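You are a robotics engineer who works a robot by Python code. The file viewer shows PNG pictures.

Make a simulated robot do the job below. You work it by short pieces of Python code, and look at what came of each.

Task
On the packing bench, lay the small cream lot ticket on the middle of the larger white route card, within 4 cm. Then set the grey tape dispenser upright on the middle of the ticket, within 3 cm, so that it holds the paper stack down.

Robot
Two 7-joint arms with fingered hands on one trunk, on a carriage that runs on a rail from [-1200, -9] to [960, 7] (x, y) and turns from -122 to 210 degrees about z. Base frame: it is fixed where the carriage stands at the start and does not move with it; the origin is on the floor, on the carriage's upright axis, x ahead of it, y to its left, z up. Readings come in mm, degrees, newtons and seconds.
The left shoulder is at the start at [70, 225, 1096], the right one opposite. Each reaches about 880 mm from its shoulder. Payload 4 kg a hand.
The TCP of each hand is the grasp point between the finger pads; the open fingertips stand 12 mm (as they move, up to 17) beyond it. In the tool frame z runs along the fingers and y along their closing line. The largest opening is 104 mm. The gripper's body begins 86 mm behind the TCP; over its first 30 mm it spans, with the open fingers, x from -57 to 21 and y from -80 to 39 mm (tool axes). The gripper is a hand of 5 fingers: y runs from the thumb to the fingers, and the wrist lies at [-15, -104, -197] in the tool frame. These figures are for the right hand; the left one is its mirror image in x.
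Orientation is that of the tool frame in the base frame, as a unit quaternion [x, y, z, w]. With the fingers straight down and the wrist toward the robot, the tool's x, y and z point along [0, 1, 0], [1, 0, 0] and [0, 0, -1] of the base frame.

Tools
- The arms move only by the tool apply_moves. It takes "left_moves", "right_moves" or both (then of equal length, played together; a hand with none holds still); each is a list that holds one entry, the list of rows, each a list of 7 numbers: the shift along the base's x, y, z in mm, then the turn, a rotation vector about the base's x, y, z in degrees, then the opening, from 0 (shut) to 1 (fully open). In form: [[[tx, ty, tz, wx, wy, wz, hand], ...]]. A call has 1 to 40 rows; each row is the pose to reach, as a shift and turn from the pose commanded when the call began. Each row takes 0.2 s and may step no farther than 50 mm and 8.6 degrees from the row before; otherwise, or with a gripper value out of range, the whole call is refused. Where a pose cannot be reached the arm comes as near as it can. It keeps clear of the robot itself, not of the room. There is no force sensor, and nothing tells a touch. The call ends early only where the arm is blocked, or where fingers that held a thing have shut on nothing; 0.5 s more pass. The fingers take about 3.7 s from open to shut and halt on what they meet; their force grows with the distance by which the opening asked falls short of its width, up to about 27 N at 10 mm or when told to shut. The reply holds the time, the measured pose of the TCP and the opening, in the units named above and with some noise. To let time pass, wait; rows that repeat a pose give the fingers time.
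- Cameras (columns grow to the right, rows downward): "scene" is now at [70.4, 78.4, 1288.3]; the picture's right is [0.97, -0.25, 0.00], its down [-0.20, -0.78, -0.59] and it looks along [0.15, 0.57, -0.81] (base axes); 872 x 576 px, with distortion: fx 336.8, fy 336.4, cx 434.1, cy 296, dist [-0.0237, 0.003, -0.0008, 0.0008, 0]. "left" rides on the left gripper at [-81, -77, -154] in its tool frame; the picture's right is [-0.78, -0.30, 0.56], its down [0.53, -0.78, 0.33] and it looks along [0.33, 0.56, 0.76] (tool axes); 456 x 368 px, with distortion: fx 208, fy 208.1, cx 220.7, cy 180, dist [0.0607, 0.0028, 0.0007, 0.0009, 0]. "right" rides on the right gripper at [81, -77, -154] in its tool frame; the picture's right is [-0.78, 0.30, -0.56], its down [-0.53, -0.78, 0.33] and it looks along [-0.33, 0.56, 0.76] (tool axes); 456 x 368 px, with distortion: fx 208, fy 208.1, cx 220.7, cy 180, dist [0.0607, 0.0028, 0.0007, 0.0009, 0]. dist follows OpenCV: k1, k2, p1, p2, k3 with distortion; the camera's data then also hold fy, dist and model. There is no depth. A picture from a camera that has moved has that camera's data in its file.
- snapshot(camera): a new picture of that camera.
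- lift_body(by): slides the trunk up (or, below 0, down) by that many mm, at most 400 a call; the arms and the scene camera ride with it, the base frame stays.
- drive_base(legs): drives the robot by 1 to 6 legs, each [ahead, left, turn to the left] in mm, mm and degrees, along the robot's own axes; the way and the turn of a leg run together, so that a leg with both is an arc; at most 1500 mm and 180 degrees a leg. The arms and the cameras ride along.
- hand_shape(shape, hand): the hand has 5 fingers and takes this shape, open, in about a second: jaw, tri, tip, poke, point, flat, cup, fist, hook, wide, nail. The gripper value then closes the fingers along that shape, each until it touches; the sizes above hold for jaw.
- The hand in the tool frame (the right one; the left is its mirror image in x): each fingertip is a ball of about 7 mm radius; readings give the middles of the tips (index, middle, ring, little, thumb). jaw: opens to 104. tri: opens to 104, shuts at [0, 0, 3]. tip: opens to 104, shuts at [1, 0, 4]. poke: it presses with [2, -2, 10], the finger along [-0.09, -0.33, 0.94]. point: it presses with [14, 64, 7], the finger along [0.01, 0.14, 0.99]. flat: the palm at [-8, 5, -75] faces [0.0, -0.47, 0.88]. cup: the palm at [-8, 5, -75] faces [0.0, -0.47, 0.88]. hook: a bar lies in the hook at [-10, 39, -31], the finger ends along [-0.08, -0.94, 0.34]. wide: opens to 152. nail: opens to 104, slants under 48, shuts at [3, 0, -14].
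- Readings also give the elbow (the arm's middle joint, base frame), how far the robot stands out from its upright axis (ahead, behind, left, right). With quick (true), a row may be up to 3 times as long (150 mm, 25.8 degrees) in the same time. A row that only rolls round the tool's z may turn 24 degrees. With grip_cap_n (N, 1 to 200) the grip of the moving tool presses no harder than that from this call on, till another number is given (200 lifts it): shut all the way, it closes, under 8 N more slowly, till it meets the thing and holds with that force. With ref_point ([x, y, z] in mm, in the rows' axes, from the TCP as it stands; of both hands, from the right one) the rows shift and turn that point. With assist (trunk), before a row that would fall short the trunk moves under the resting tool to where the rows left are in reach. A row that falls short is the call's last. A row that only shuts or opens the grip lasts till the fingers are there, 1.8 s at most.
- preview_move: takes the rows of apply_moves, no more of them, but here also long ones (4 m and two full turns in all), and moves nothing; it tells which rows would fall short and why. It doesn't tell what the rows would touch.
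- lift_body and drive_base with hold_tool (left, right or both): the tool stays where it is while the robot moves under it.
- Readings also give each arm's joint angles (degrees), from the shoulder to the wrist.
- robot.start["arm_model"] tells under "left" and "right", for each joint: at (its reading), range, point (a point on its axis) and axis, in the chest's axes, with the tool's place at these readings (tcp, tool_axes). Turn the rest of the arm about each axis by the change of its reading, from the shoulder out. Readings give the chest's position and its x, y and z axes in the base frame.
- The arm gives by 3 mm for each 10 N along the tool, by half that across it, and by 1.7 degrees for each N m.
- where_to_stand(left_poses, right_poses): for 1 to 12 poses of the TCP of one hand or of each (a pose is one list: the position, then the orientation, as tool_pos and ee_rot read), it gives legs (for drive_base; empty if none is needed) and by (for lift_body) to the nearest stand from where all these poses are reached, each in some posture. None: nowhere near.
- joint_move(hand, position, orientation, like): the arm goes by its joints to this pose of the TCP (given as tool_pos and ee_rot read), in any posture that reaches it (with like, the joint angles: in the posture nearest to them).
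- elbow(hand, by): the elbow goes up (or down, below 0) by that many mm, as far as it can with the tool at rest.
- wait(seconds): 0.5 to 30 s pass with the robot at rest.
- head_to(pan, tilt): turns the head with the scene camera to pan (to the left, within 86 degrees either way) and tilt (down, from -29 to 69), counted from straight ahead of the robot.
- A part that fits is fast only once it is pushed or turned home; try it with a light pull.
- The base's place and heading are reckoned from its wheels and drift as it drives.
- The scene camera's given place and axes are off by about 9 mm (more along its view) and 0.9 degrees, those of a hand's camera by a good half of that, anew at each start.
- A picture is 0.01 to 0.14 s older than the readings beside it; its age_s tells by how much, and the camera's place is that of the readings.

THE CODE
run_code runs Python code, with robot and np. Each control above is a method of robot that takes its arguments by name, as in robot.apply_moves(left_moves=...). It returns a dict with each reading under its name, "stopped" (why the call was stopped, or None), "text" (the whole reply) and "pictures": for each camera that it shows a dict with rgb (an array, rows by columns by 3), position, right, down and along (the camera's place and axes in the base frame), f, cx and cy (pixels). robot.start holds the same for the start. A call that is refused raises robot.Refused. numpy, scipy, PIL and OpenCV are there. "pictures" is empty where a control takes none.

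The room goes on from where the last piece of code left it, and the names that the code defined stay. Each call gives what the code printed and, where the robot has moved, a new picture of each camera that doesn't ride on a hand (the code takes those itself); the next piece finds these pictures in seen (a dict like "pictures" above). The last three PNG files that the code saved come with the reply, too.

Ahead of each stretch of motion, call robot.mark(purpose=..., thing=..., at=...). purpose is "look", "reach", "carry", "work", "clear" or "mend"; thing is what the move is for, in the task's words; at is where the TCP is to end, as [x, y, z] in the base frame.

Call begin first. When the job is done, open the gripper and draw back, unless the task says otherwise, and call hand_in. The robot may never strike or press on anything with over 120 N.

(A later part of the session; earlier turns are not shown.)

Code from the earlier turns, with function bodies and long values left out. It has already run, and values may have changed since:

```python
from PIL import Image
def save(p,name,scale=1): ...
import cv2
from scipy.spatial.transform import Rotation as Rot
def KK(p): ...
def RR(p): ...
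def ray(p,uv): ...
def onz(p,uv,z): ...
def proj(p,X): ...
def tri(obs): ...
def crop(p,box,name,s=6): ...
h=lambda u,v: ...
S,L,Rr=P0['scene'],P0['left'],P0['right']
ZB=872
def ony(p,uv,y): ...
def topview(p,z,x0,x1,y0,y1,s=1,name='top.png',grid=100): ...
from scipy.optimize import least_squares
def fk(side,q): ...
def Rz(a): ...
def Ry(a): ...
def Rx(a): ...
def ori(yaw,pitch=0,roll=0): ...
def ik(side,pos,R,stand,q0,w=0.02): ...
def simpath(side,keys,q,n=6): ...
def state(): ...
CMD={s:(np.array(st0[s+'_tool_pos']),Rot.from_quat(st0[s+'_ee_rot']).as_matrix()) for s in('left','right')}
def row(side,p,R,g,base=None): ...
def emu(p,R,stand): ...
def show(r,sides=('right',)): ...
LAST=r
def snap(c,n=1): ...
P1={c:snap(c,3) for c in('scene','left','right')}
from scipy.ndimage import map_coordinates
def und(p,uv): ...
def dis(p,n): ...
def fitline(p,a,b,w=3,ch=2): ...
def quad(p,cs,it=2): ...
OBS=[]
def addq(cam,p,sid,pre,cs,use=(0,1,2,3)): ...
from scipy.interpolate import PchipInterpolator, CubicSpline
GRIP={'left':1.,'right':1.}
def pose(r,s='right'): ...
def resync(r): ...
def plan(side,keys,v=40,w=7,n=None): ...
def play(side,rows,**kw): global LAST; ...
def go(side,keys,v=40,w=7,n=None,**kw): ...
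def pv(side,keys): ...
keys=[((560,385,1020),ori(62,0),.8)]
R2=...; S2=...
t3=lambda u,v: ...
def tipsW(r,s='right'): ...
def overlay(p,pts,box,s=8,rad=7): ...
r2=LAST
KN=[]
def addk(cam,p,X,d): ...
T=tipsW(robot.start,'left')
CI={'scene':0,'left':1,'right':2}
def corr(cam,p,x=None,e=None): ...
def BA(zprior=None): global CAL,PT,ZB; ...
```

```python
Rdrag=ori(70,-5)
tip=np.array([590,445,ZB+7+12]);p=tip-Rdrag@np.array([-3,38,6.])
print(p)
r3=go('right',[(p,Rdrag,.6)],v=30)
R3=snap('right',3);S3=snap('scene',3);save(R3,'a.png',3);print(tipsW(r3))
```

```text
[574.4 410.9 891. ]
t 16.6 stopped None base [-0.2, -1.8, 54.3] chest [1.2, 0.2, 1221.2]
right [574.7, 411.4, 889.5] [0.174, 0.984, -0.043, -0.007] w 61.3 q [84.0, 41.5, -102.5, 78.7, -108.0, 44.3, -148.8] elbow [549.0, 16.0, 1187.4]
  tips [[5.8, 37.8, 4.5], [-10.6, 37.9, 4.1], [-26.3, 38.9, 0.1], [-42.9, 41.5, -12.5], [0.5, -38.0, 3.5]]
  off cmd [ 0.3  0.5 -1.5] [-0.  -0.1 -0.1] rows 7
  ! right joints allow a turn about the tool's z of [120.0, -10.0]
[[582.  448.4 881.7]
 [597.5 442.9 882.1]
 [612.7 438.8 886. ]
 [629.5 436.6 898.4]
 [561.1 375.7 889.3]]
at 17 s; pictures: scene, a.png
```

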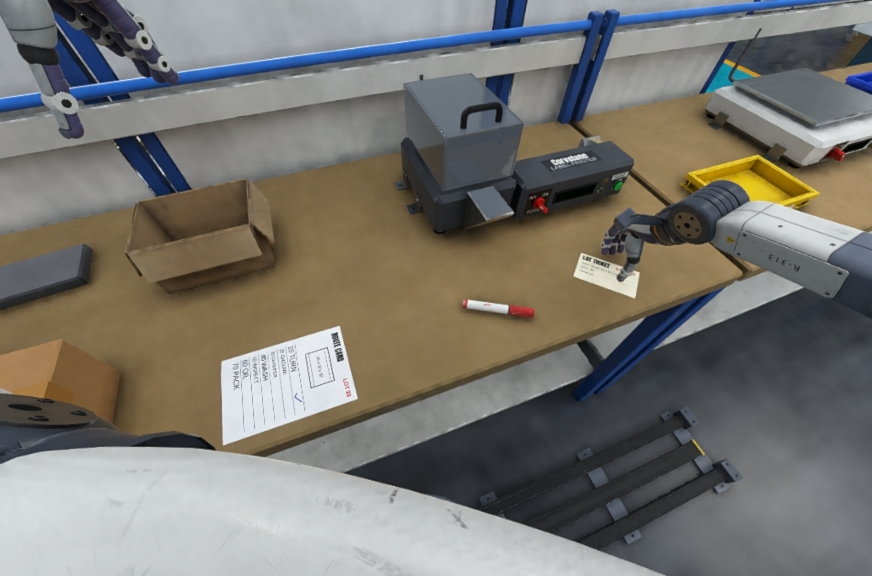

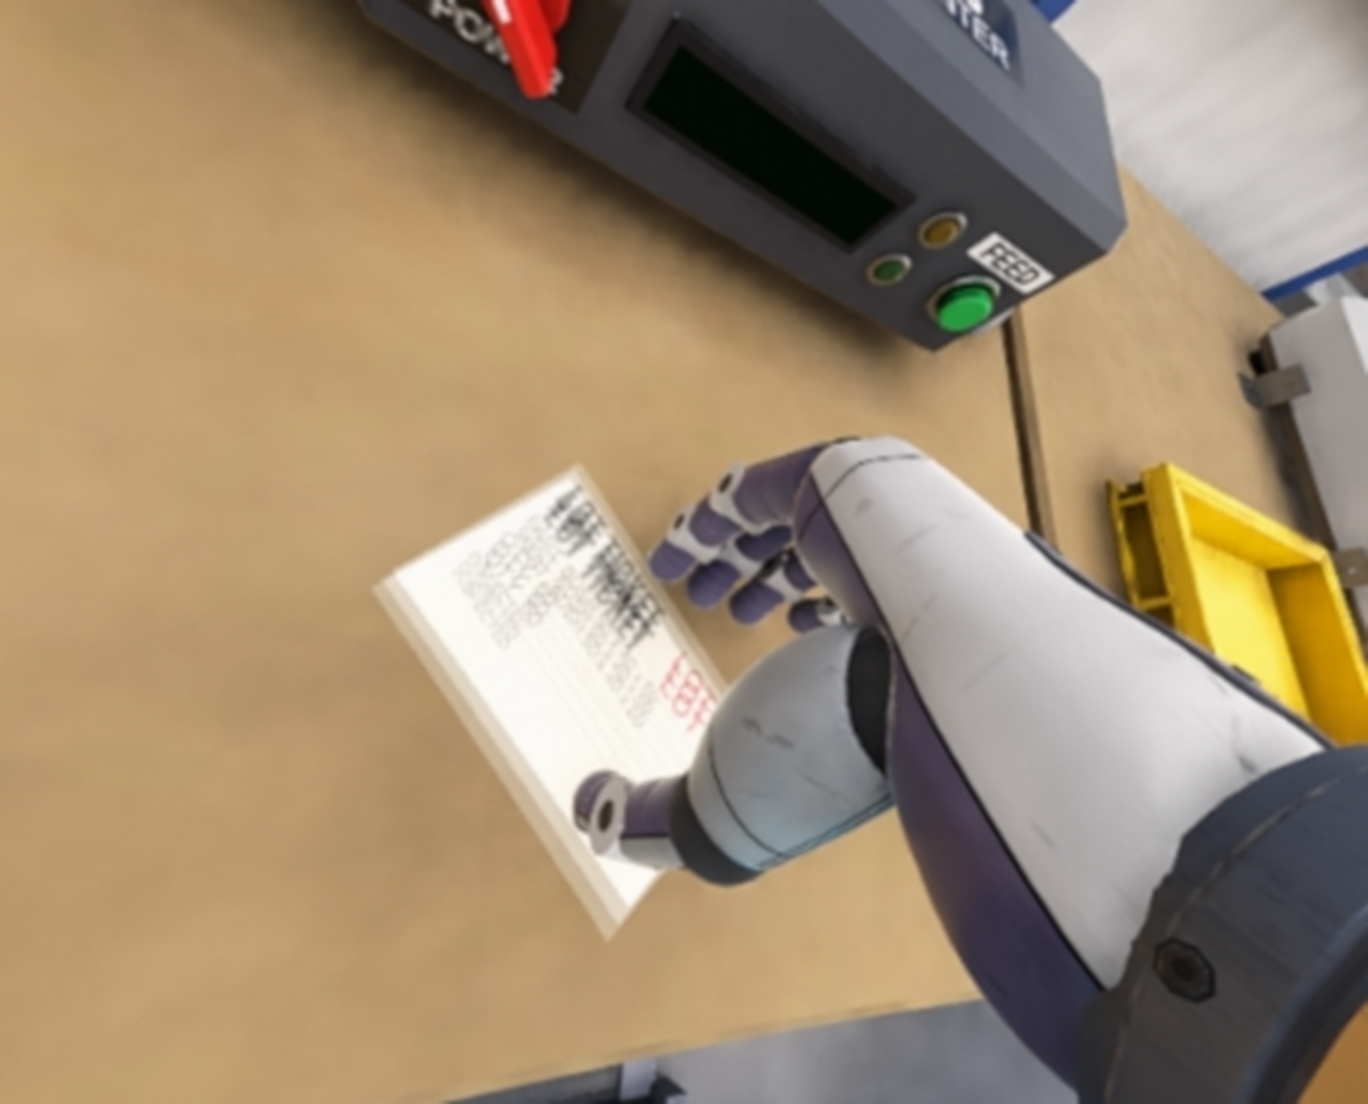

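```python
Ra=snap('right');Sa=snap('scene');Rb=snap('right')
print(np.abs(Ra['rgb'].astype(int)-Rb['rgb']).max(),(np.abs(Ra['rgb'].astype(int)-Rb['rgb']).max(2)>40).sum())
save(Rb,'a.png',3)
a=topview(corr('right',Rb),ZB,430,730,270,570,2.5,'b.png',50);b=topview(corr('scene',Sa),ZB,-300,900,250,650,1.3,'c.png',50)
```

```text
5 0
at 17 s; pictures: a.png, b.png, c.png
```

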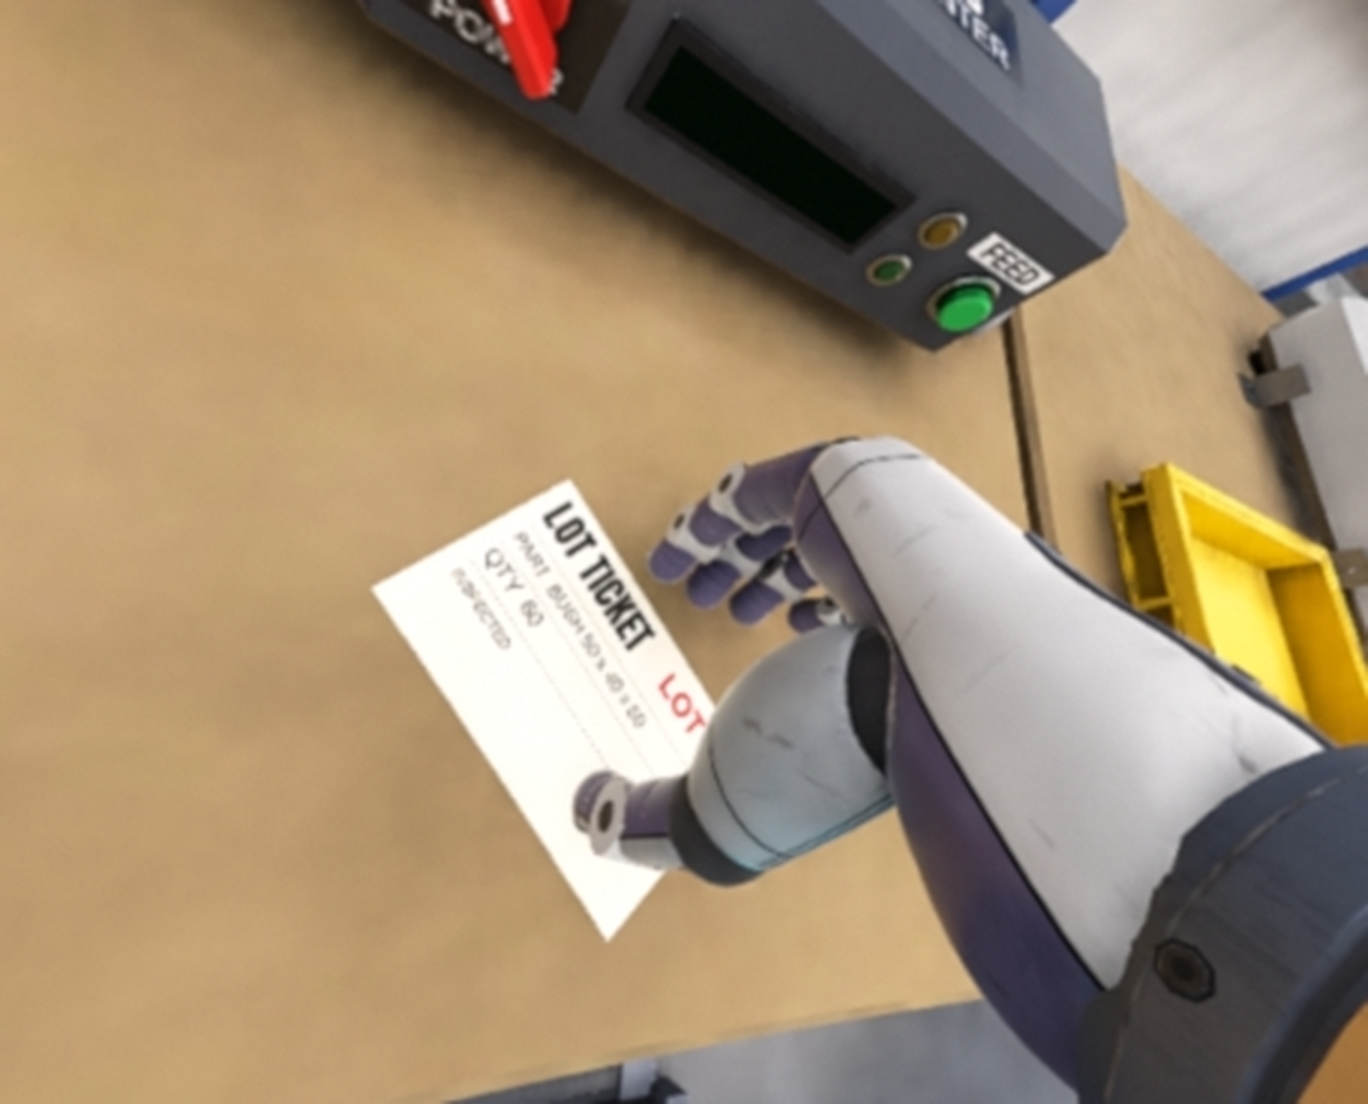

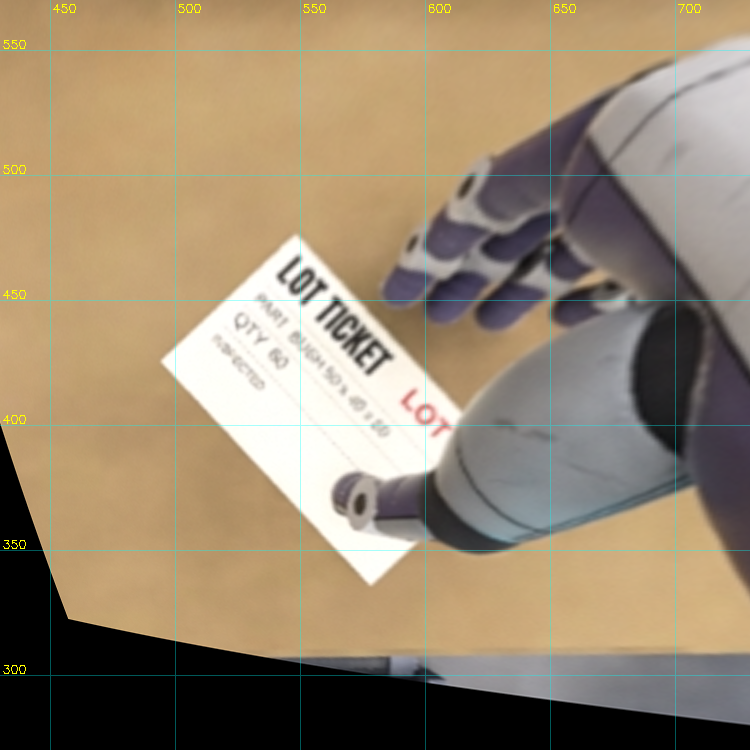

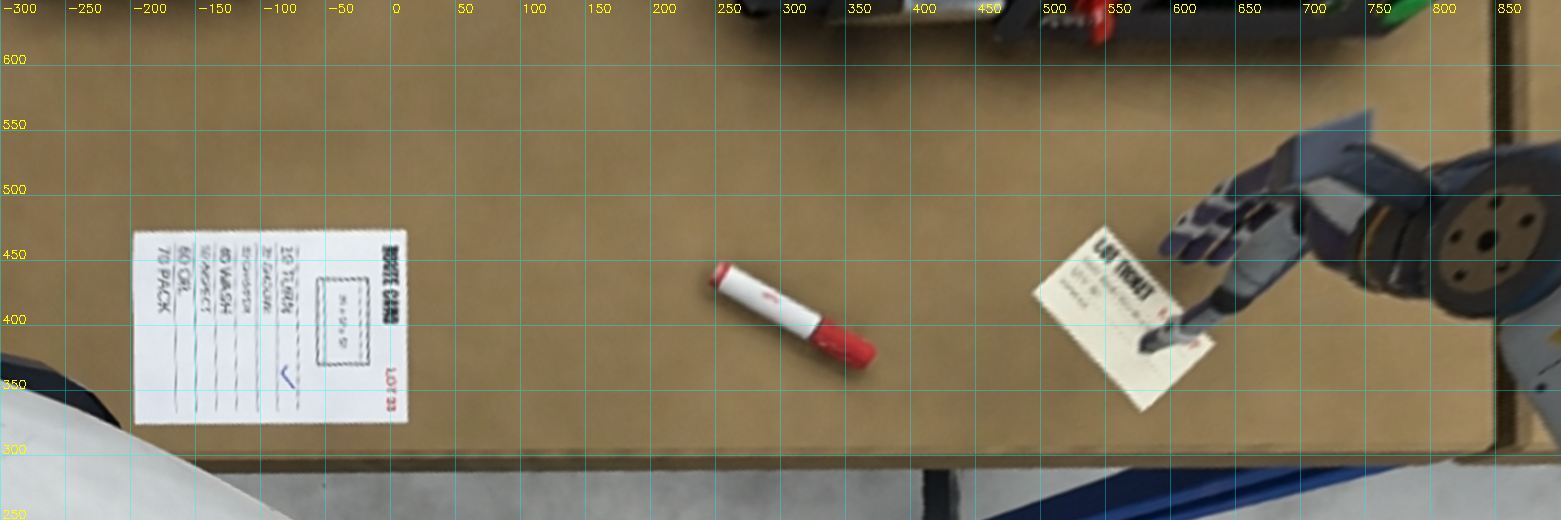

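```python
R3=snap('right',4);S3=snap('scene',4)
g=[(549,477,ZB),(634,385,ZB),(579,335,ZB),(494,425,ZB)]
addq('scene',S3,1,'u',proj(corr('scene',S3),g))
cs=proj(corr('right',R3),g)
l0=fitline(R3,cs[0],cs[0]+(cs[1]-cs[0])*.6);l2=fitline(R3,cs[2],cs[3]);l3=fitline(R3,cs[3],cs[0]);l1=fitline(R3,cs[2],cs[2]+(cs[1]-cs[2])*.33)
for n,a,b in [('u1',l0,l3),('u3',l1,l2),('u4',l2,l3)]:
    x=np.cross(a,b);uv=dis(R3,x[:2]/x[2])[0];print(n,uv);OBS.append(('right',R3,1,n,uv))
T=tipsW(r3)
for i,uv in [(0,t3(668,562)),(1,t3(706,588)),(2,t3(749,605))]: KN.append(('right',R3,T[i],np.array(uv)))
BA()
for p_,a,b in [(R2,(0,1045),(560,889)),(R3,(460,1099),(975,1002))]:
    l=fitline(p_,t3(*a),t3(*b),ch=0);q=corr('right',p_);print('cam',q['position'])
    for e in (a,b):
        nx=und(p_,[t3(*e)])[0,0];ny=-(l[0]*nx+l[2])/l[1];uv=dis(p_,[nx,ny])[0];print(onz(q,uv,ZB),onz(q,uv,ZB-4),onz(q,uv,ZB-35))
print([np.linalg.norm(PT['u%d'%(i+1)]-PT['u%d'%((i+1)%4+1)]) for i in range(4)],np.mean([PT['u%d'%(i+1)] for i in range(4)],0))
_=topview(corr('scene',S3),ZB,300,700,270,400,4,'c.png',20)
```

```text
scene u  [580.5 252.  639.3 272.3 634.8 298.1 572.8 276. ]
u1 [189.3 159. ]
u3 [202.  313.7]
u4 [123.1 195.5]
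cost 15.199770412107924 104 ZB 861.7399591471965 +- 1.7153216133201623 stand0 [ 0.4  0.6 -0. ]
[[ 6.8  4.6  3.5 -0.5  0.1 -0.6]
 [-0.8 -0.6  5.7  0.4 -0.1  0. ]
 [ 1.7 -3.6 -3.2  0.1 -0.  -0.3]]
{'b1': array([852.6, 308.5]), 'c1': array([-199.2,  472.3]), 'c2': array([ 12.1, 474. ]), 'c3': array([ 13.1, 325.5]), 'c4': array([-197.1,  324.2]), 't1': array([569.9, 518.7]), 't2': array([662.6, 433.7]), 't3': array([611.7, 377.2]), 't4': array([518.5, 461.8]), 'u1': array([549.4, 477.9]), 'u2': array([634.6, 385.7]), 'u3': array([579.9, 334.8]), 'u4': array([494.6, 426.1])}
[125.7, 76.0, 125.8, 76.7] [590.7 447.9]
[211.4, 148.5, 210.2, 148.1] [-92.8 399. ]
cam [ 450.6  356.4 1179.1]
[418.9 302.2 861.7] [418.5 301.5 857.7] [415.4 296.2 826.7]
[600.9 303.9 861.7] [602.8 303.3 857.7] [617.5 298.2 826.7]
cam [ 475.6  381.7 1053.8]
[542.3 306.  861.7] [543.7 304.4 857.7] [554.5 292.2 826.7]
[747.9 308.2 861.7] [753.6 306.7 857.7] [797.5 294.8 826.7]
[np.float64(125.56799979770449), np.float64(74.73177767435989), np.float64(124.98421801633359), np.float64(75.43604035669212)] [564.6 406.1]
at 17 s; pictures: c.png
```

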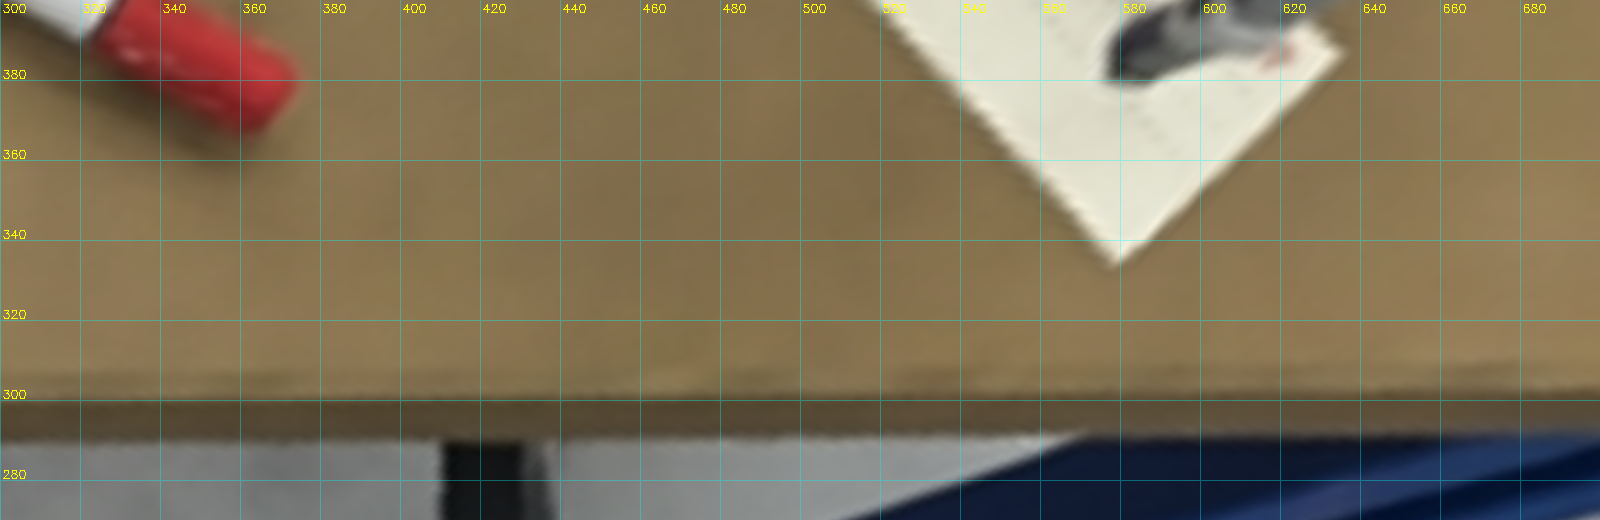

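```python
p0=CMD['right'][0].copy();d=np.array([-24.7,-40.6,-14.])
robot.mark(purpose='reach',thing='lot ticket',at=(p0+d).round().tolist())
r4=go('right',[(p0+[d[0]*.95,d[1]*.95,-5],Rdrag,.6),(p0+d,Rdrag,.6)],n=6)
print(tipsW(r4));R4=snap('right');save(R4,'a.png',3)
```

```text
t 18.3 stopped None base [-0.2, -1.8, 54.3] chest [1.1, 0.1, 1221.3]
right [549.2, 370.1, 876.1] [0.174, 0.984, -0.043, -0.006] w 61.8 q [82.9, 47.7, -103.7, 90.3, -116.4, 44.4, -139.8] elbow [558.0, -17.9, 1189.5]
  tips [[5.8, 37.8, 4.5], [-10.6, 37.9, 4.1], [-26.3, 38.9, 0.1], [-42.9, 41.5, -12.5], [-0.3, -38.9, 2.5]]
  off cmd [-0.5 -0.2 -0.9] [-0.  -0.2 -0. ] rows 6
  ! right joints allow a turn about the tool's z of [150.0, -10.0]
[[556.6 407.1 868.3]
 [572.  401.6 868.8]
 [587.2 397.5 872.7]
 [604.  395.3 885.1]
 [536.1 333.4 877. ]]
at 18 s; pictures: scene, a.png
```

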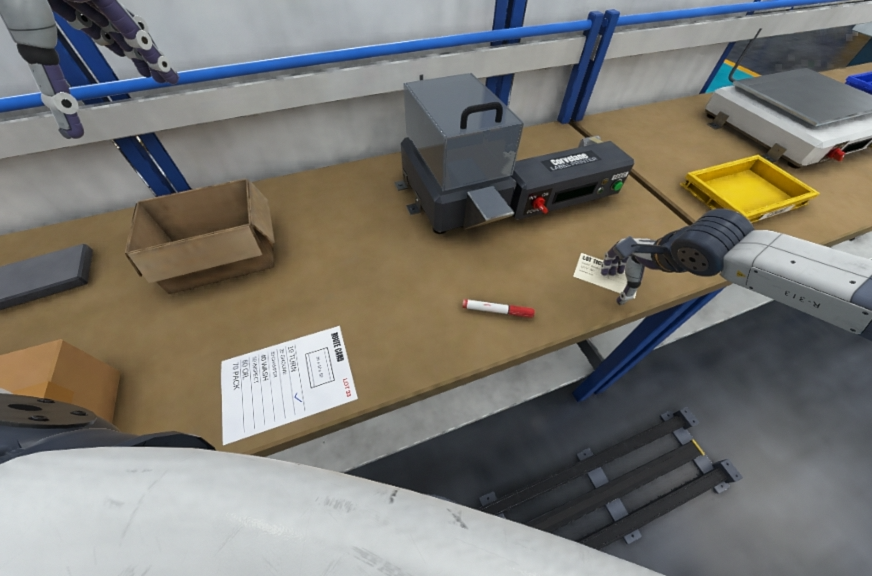

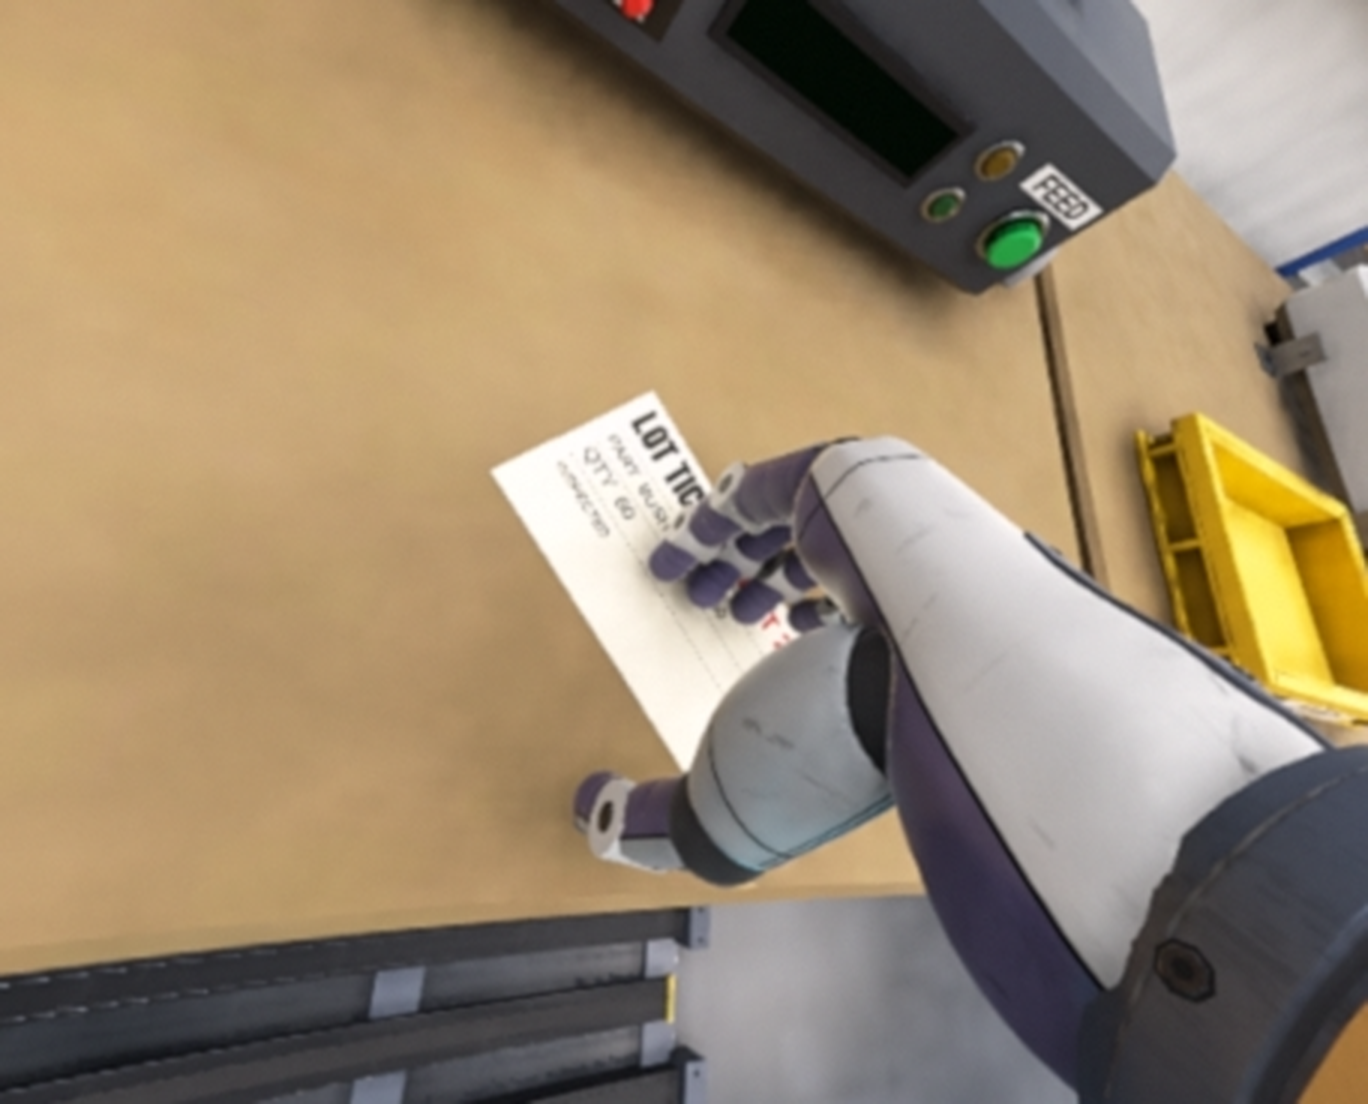

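```python
p0=CMD['right'][0].copy()
robot.mark(purpose='work',thing='lot ticket',at=(p0+[0,-79,-2]).round().tolist())
r5=go('right',[(p0+[0,-1,-2],Rdrag,.6),(p0+[0,-8,-2],Rdrag,.6)],n=3)
print(tipsW(r5));R5=snap('right');save(R5,'a.png',3)
for q in (R4,R5):
    c=corr('right',q);l3=fitline(q,t3(490,470),t3(652,391),w=3);print(onz(c,t3(490,470),ZB),onz(c,t3(652,391),ZB))
```

```text
t 19.1 stopped None base [-0.2, -1.8, 54.3] chest [0.8, -0.2, 1221.3]
right [549.3, 363.4, 875.0] [0.174, 0.984, -0.04, -0.007] w 62.1 q [82.7, 49.0, -103.7, 91.8, -117.3, 44.1, -139.3] elbow [559.3, -25.9, 1186.7]
  tips [[6.4, 38.6, 3.6], [-10.6, 37.9, 4.1], [-26.3, 38.9, 0.1], [-42.9, 41.5, -12.5], [-0.3, -38.9, 2.5]]
  off cmd [-0.4  1.1  0. ] [ 0.3 -0.1 -0.1] rows 3
  ! right joints allow a turn about the tool's z of [160.0, -10.0]
[[556.4 401.5 868.3]
 [572.1 394.9 867.8]
 [587.3 390.8 871.7]
 [604.1 388.5 884.1]
 [536.2 326.7 875.7]]
[494.1 424.1 861.7] [549.3 475.3 861.7]
[493.7 416.9 861.7] [548.7 468.2 861.7]
at 19 s; pictures: scene, a.png
```

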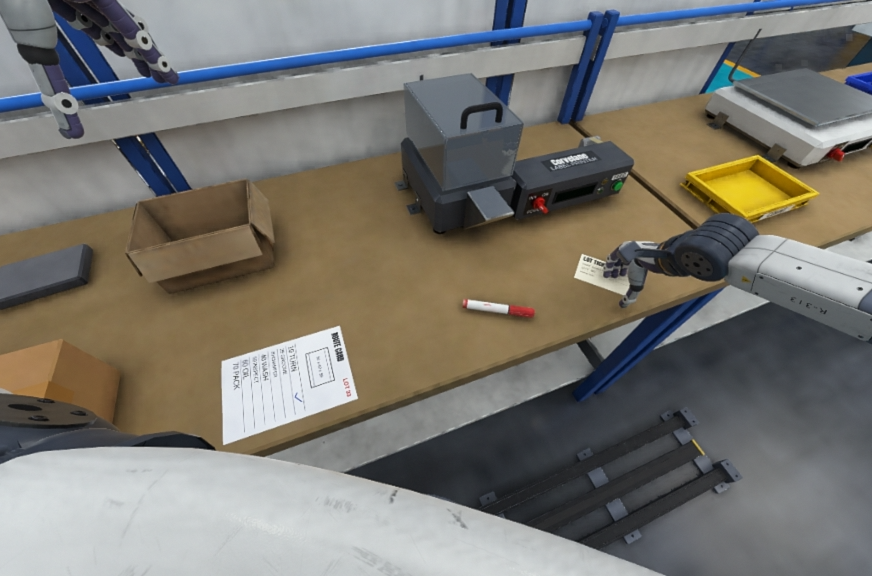

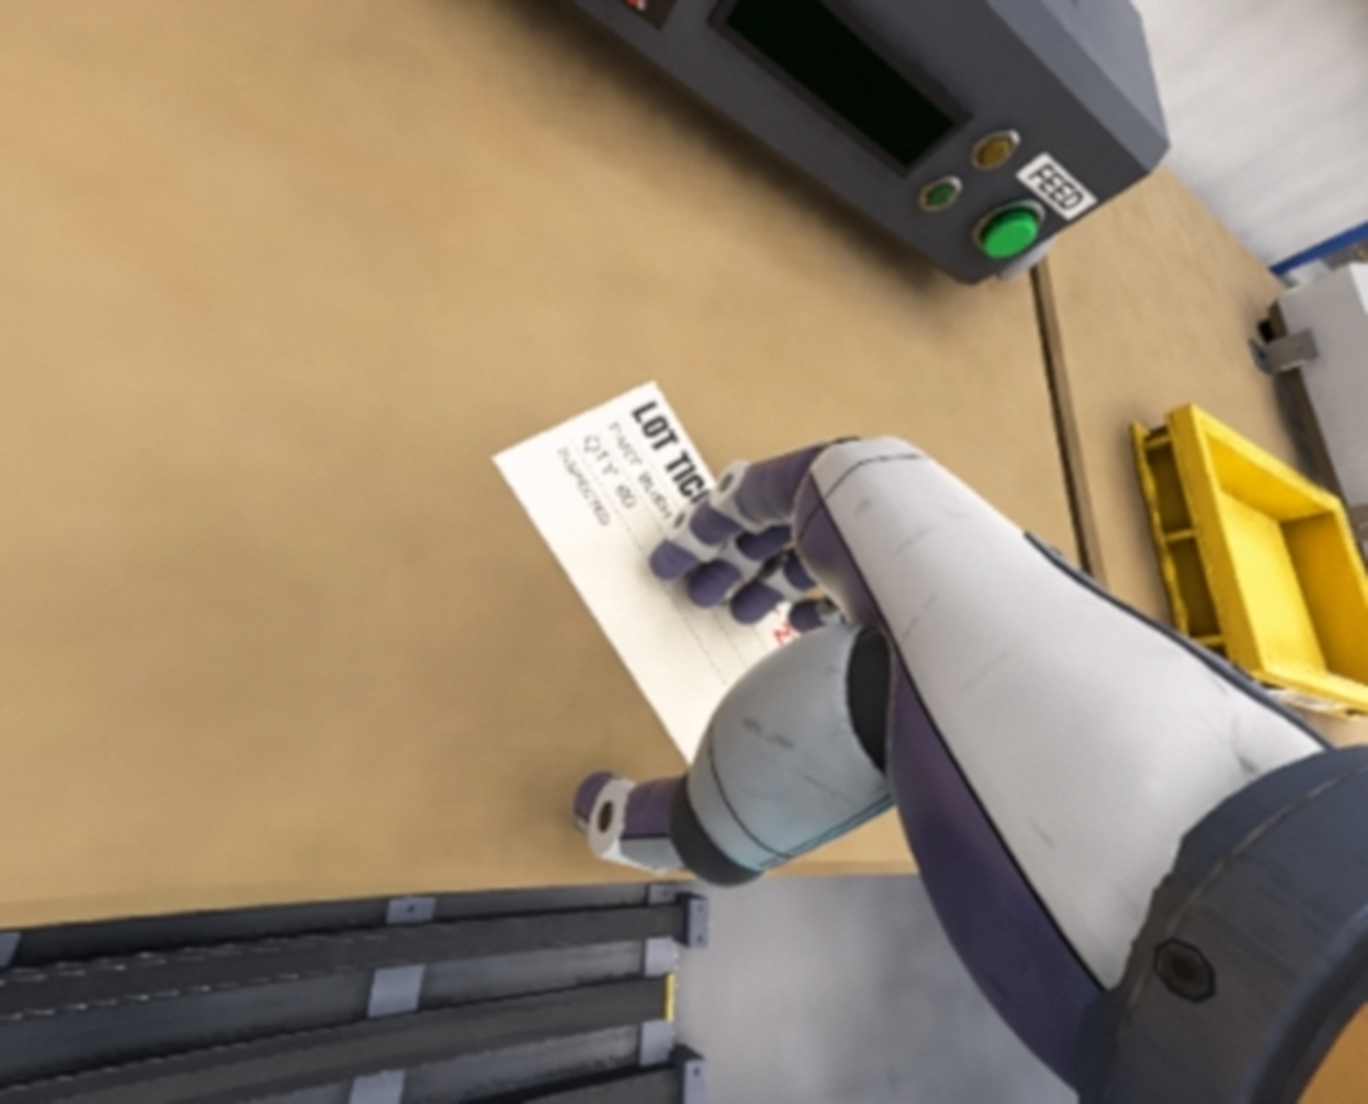

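```python
def tk2(q,g=None,z=None):
    z=ZB if z is None else z
    c=corr('right',q);cs=proj(c,[(*x,ZB) for x in (g or [PT['u%d'%i] for i in (1,2,3,4)])])
    for _ in range(2):
        l0=fitline(q,cs[0],cs[0]+(cs[1]-cs[0])*.3);l2=fitline(q,cs[3],cs[3]+(cs[2]-cs[3])*.8);l3=fitline(q,cs[3],cs[0])
        for i,a,b in [(0,l0,l3),(3,l2,l3)]:
            x=np.cross(a,b);cs[i]=dis(q,x[:2]/x[2])[0]
    return cs[0],cs[3],onz(c,cs[0],z),onz(c,cs[3],z)
R5=snap('right',4)
for q in (R3,R4,R5): print(*tk2(q))
S5=snap('scene',4)
for q in (S3,S5): 
    cs=proj(corr('scene',q),[(*PT['u%d'%i],ZB) for i in (1,2,3,4)]);l2=fitline(q,cs[3],cs[3]+(cs[2]-cs[3])*.7);l3=fitline(q,cs[3],cs[0]);x=np.cross(l2,l3);uv=dis(q,x[:2]/x[2])[0];print(uv,onz(corr('scene',q),uv,ZB))
crop(R5,(150,110,290,260),'a.png',8);crop(S5,(560,230,670,320),'b.png',10)
```

```text
[189.4 158.9] [123.1 195.5] [549.2 477.7 861.7] [494.4 426.  861.7]
[217.2 129.7] [162.7 156.2] [549.6 475.8 861.7] [493.8 424.1 861.7]
[217.4 126.1] [163.1 151.9] [548.7 473.3 861.7] [493.1 421.2 861.7]
[572.8 276. ] [494.1 425.5 861.7]
[573.6 277.1] [494.  422.5 861.7]
at 19 s; pictures: a.png, b.png
```

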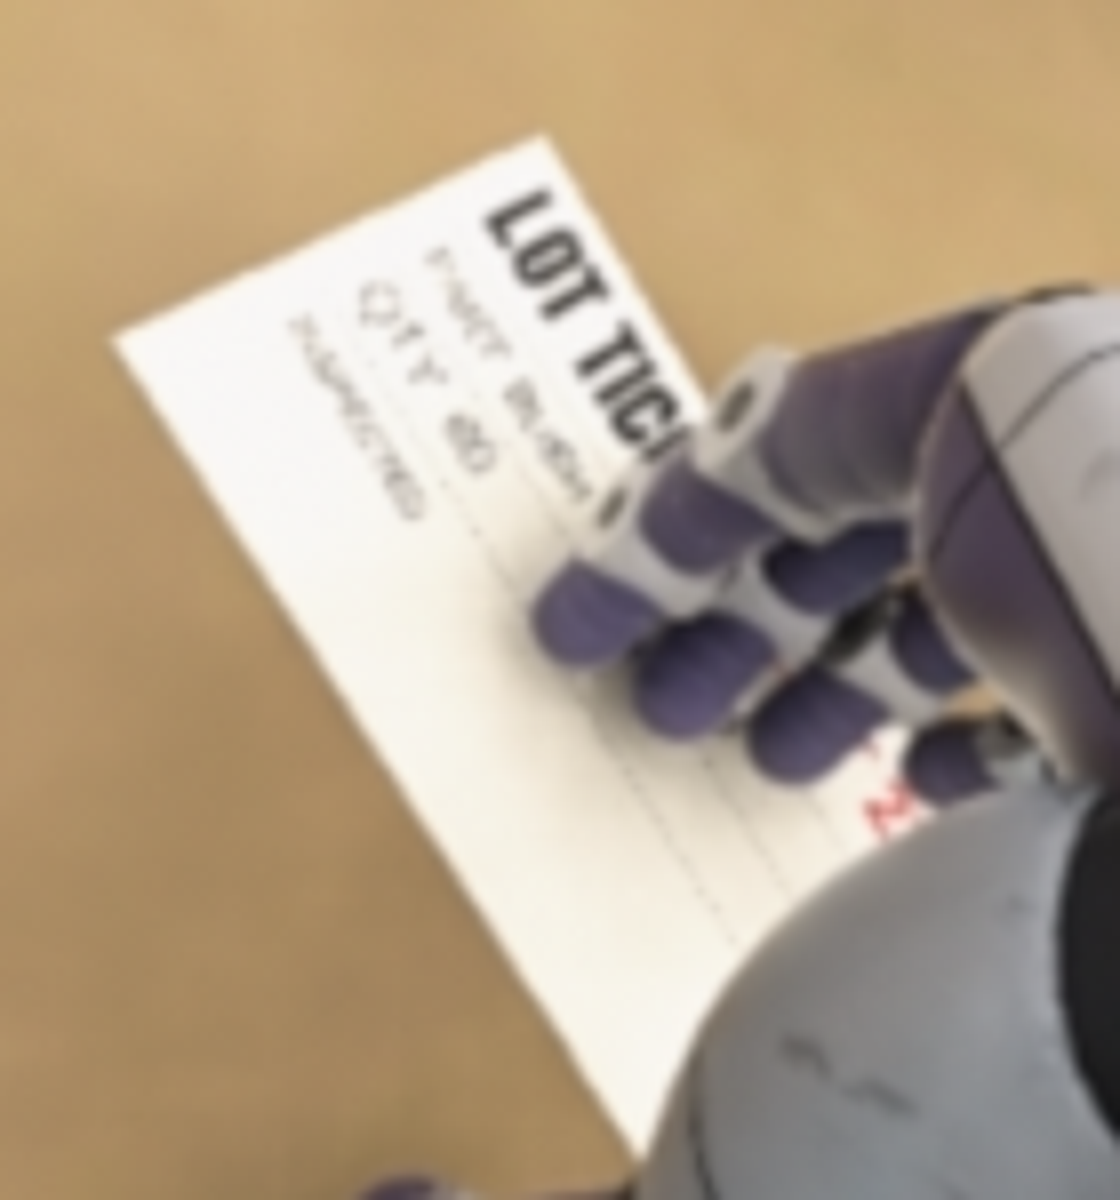

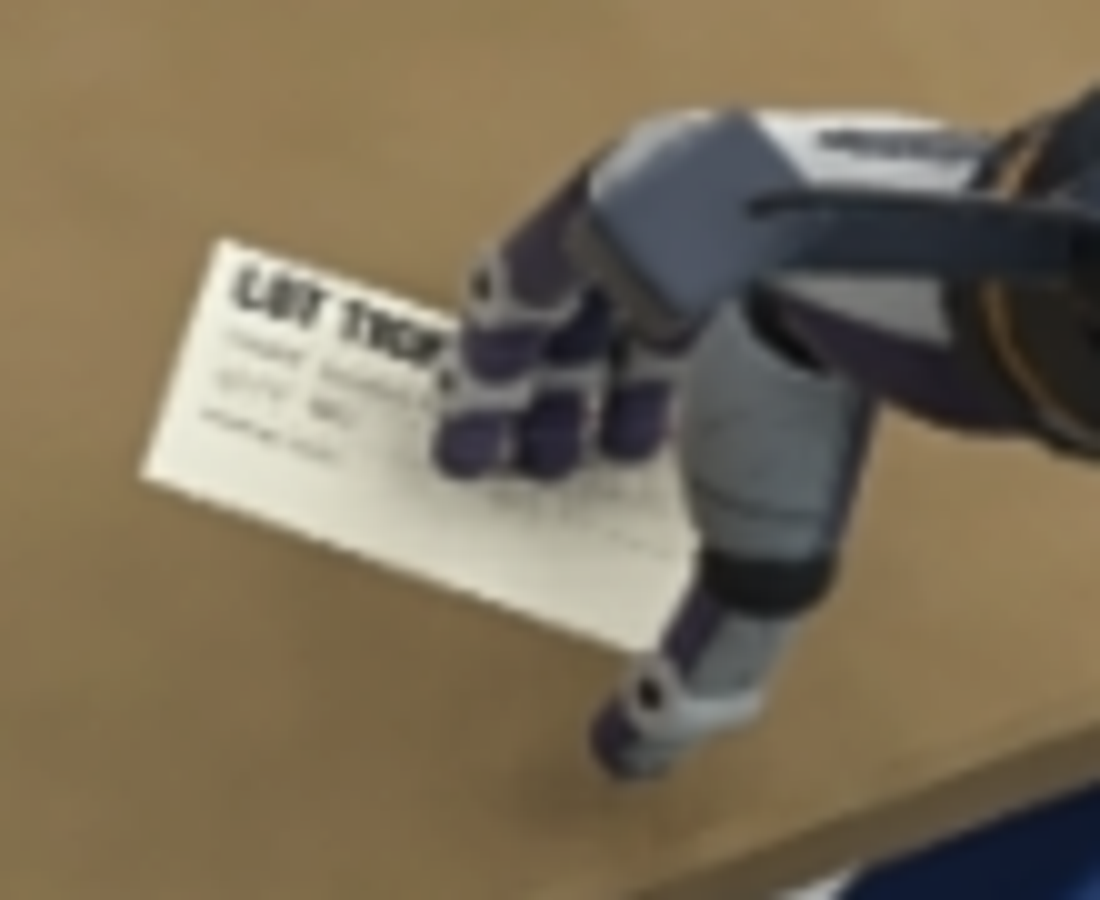

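```python
p0=CMD['right'][0].copy()
r6=go('right',[(p0+[0,-28,-0.3],Rdrag,.6)],n=6)
print(tipsW(r6));R6=snap('right');S6=snap('scene');save(R6,'a.png',3)
_=topview(corr('scene',S6),ZB,430,730,220,520,2.5,'b.png',50)
```

```text
t 21.2 stopped None base [-0.2, -1.8, 54.3] chest [0.7, -0.0, 1221.3]
right [548.5, 335.1, 875.0] [0.174, 0.984, -0.04, -0.007] w 60.9 q [82.5, 53.6, -104.0, 96.8, -119.3, 44.1, -138.4] elbow [563.1, -52.3, 1186.6]
  tips [[6.2, 38.1, 4.4], [-10.6, 37.9, 4.1], [-26.3, 38.9, 0.1], [-42.9, 41.5, -12.5], [-0.3, -38.9, 2.5]]
  off cmd [-1.2  0.8  0.3] [ 0.3 -0.1 -0.1] rows 6
  ! right joints allow a turn about the tool's z of [190.0, -10.0]
[[555.6 372.6 867.5]
 [571.3 366.6 867.8]
 [586.5 362.5 871.7]
 [603.3 360.2 884.1]
 [535.4 298.4 875.7]]
at 21 s; pictures: scene, a.png, b.png
```

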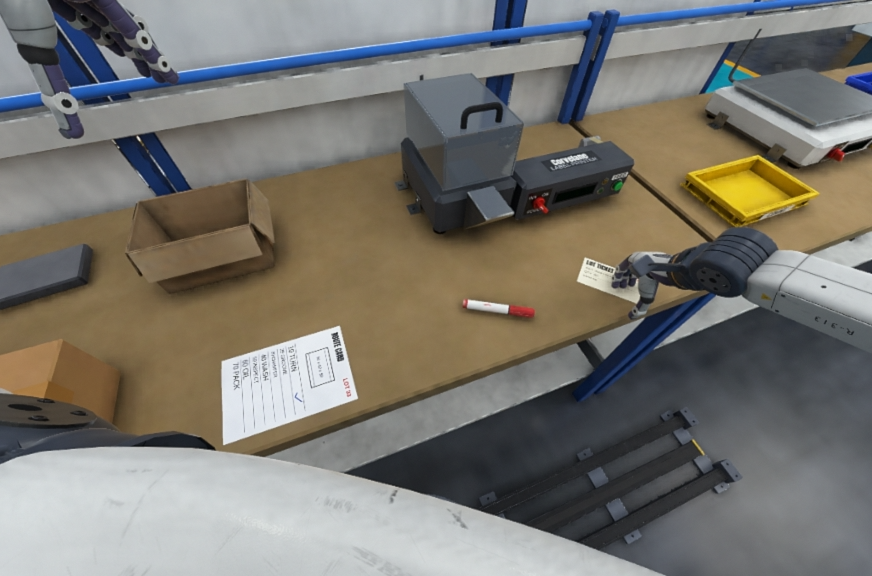

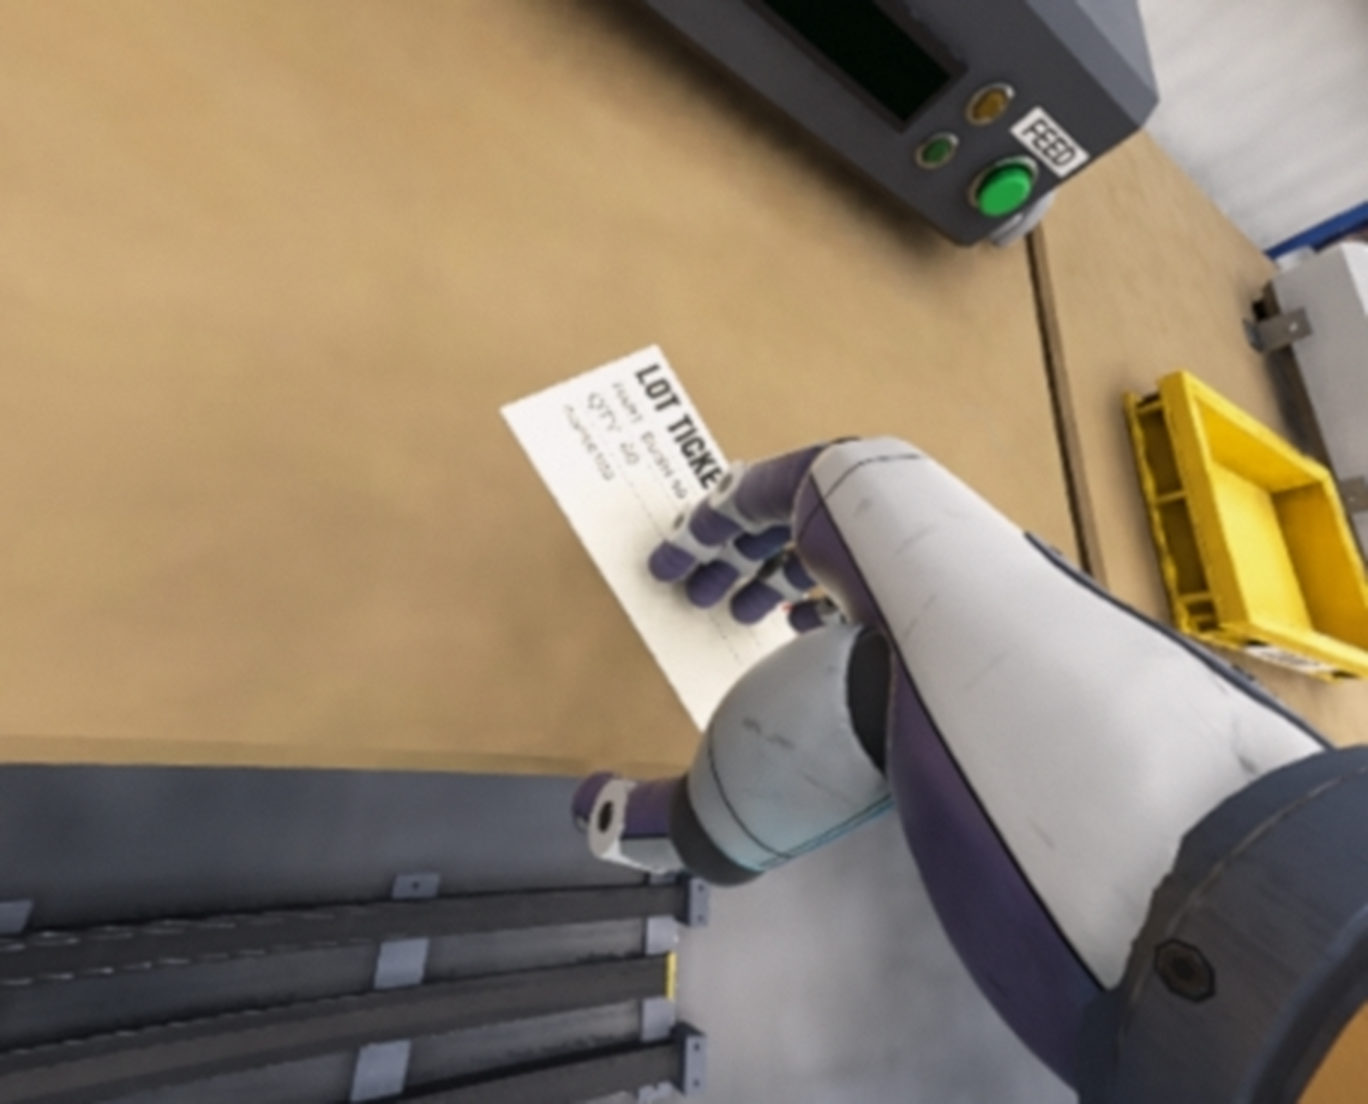

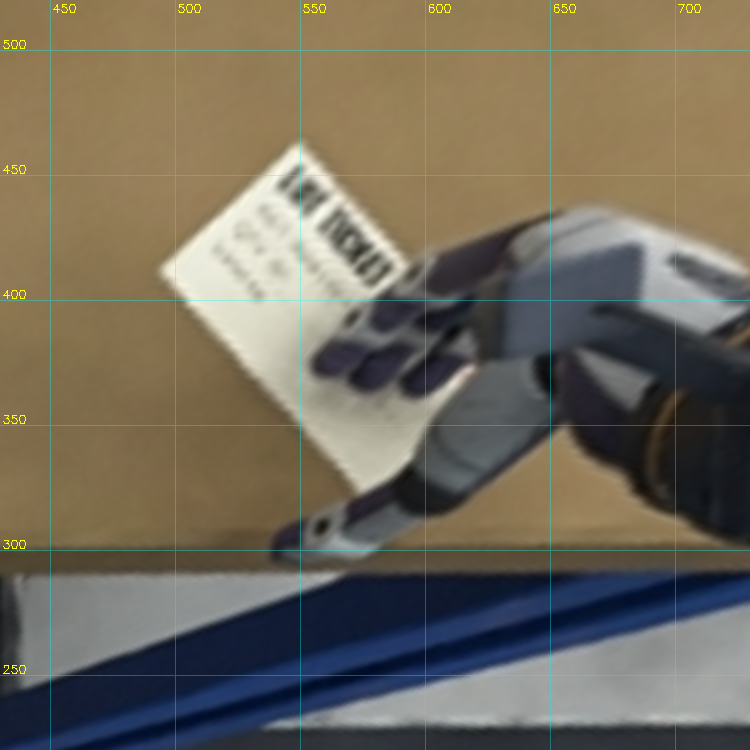

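```python
TK=[PT['u%d'%i].copy() for i in (1,2,3,4)]
def track(q,dy):
    global TK
    best=None;c=corr('right',q)
    # coarse search on the white mask, then edge fit
    for s in np.arange(0,dy+2,1.):
        g=[x+[0,-s] for x in TK];ctr=np.mean(g,0);sc=0
        for a,b,f in [(g[3],g[0],1),(g[3],g[2],.5)]:
            P=np.array([a+(b-a)*t*f for t in np.linspace(.1,.9,9)]);d=(b-a)/np.linalg.norm(b-a);n=np.array([-d[1],d[0]]);n*=np.sign(n@(ctr-a))
            for sg in(1,-1):
                uv=proj(c,np.c_[P+sg*2*n,np.full(9,ZB)]);sc+=sg*map_coordinates(q['rgb'][...,2].astype(float),uv.T[::-1],order=1).sum()
        if best is None or sc>best[0]: best=(sc,g)
    _,_,a,b=tk2(q,best[1]);a=a[:2];b=b[:2];e=(a-b)/np.linalg.norm(a-b);l=np.array([e[1],-e[0]])*125
    TK=[a,a+l,b+l,b];print('ticket',np.array(TK).ravel(),'centre',np.mean(TK,0))
track(R6,30)
p0=CMD['right'][0].copy()
r7=go('right',[(p0+[0,-1,-1.5],Rdrag,.6),(p0+[0,-18,-1.5],Rdrag,.6)],n=8)
print(tipsW(r7));R7=snap('right');track(R7,20);save(R7,'a.png',2)
```

```text
ticket [546.5 460.3 630.9 368.2 575.  316.9 490.5 409.1] centre [560.7 388.6]
t 23.3 stopped None base [-0.2, -1.8, 54.3] chest [-0.5, -0.4, 1220.7]
right [548.8, 318.6, 876.1] [0.174, 0.984, -0.039, -0.006] w 62.7 q [83.2, 56.4, -105.4, 99.7, -120.5, 43.3, -137.5] elbow [561.1, -72.9, 1193.9]
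  tips [[6.2, 38.1, 4.4], [-10.6, 39.4, 4.1], [-26.3, 38.9, 0.1], [-42.9, 41.5, -12.5], [-0.3, -38.9, 2.5]]
  off cmd [-0.9  2.3  2.9] [ 0.4 -0.3 -0.1] rows 8
  ! right joints allow a turn about the tool's z of [330.0, -10.0]
[[555.9 356.1 868.7]
 [572.1 351.6 868.9]
 [586.8 346.  873. ]
 [603.6 343.7 885.4]
 [535.7 281.9 876.7]]
ticket [548.7 459.4 632.9 367.  577.  316.1 492.8 408.5] centre [562.9 387.7]
at 23 s; pictures: scene, a.png
```

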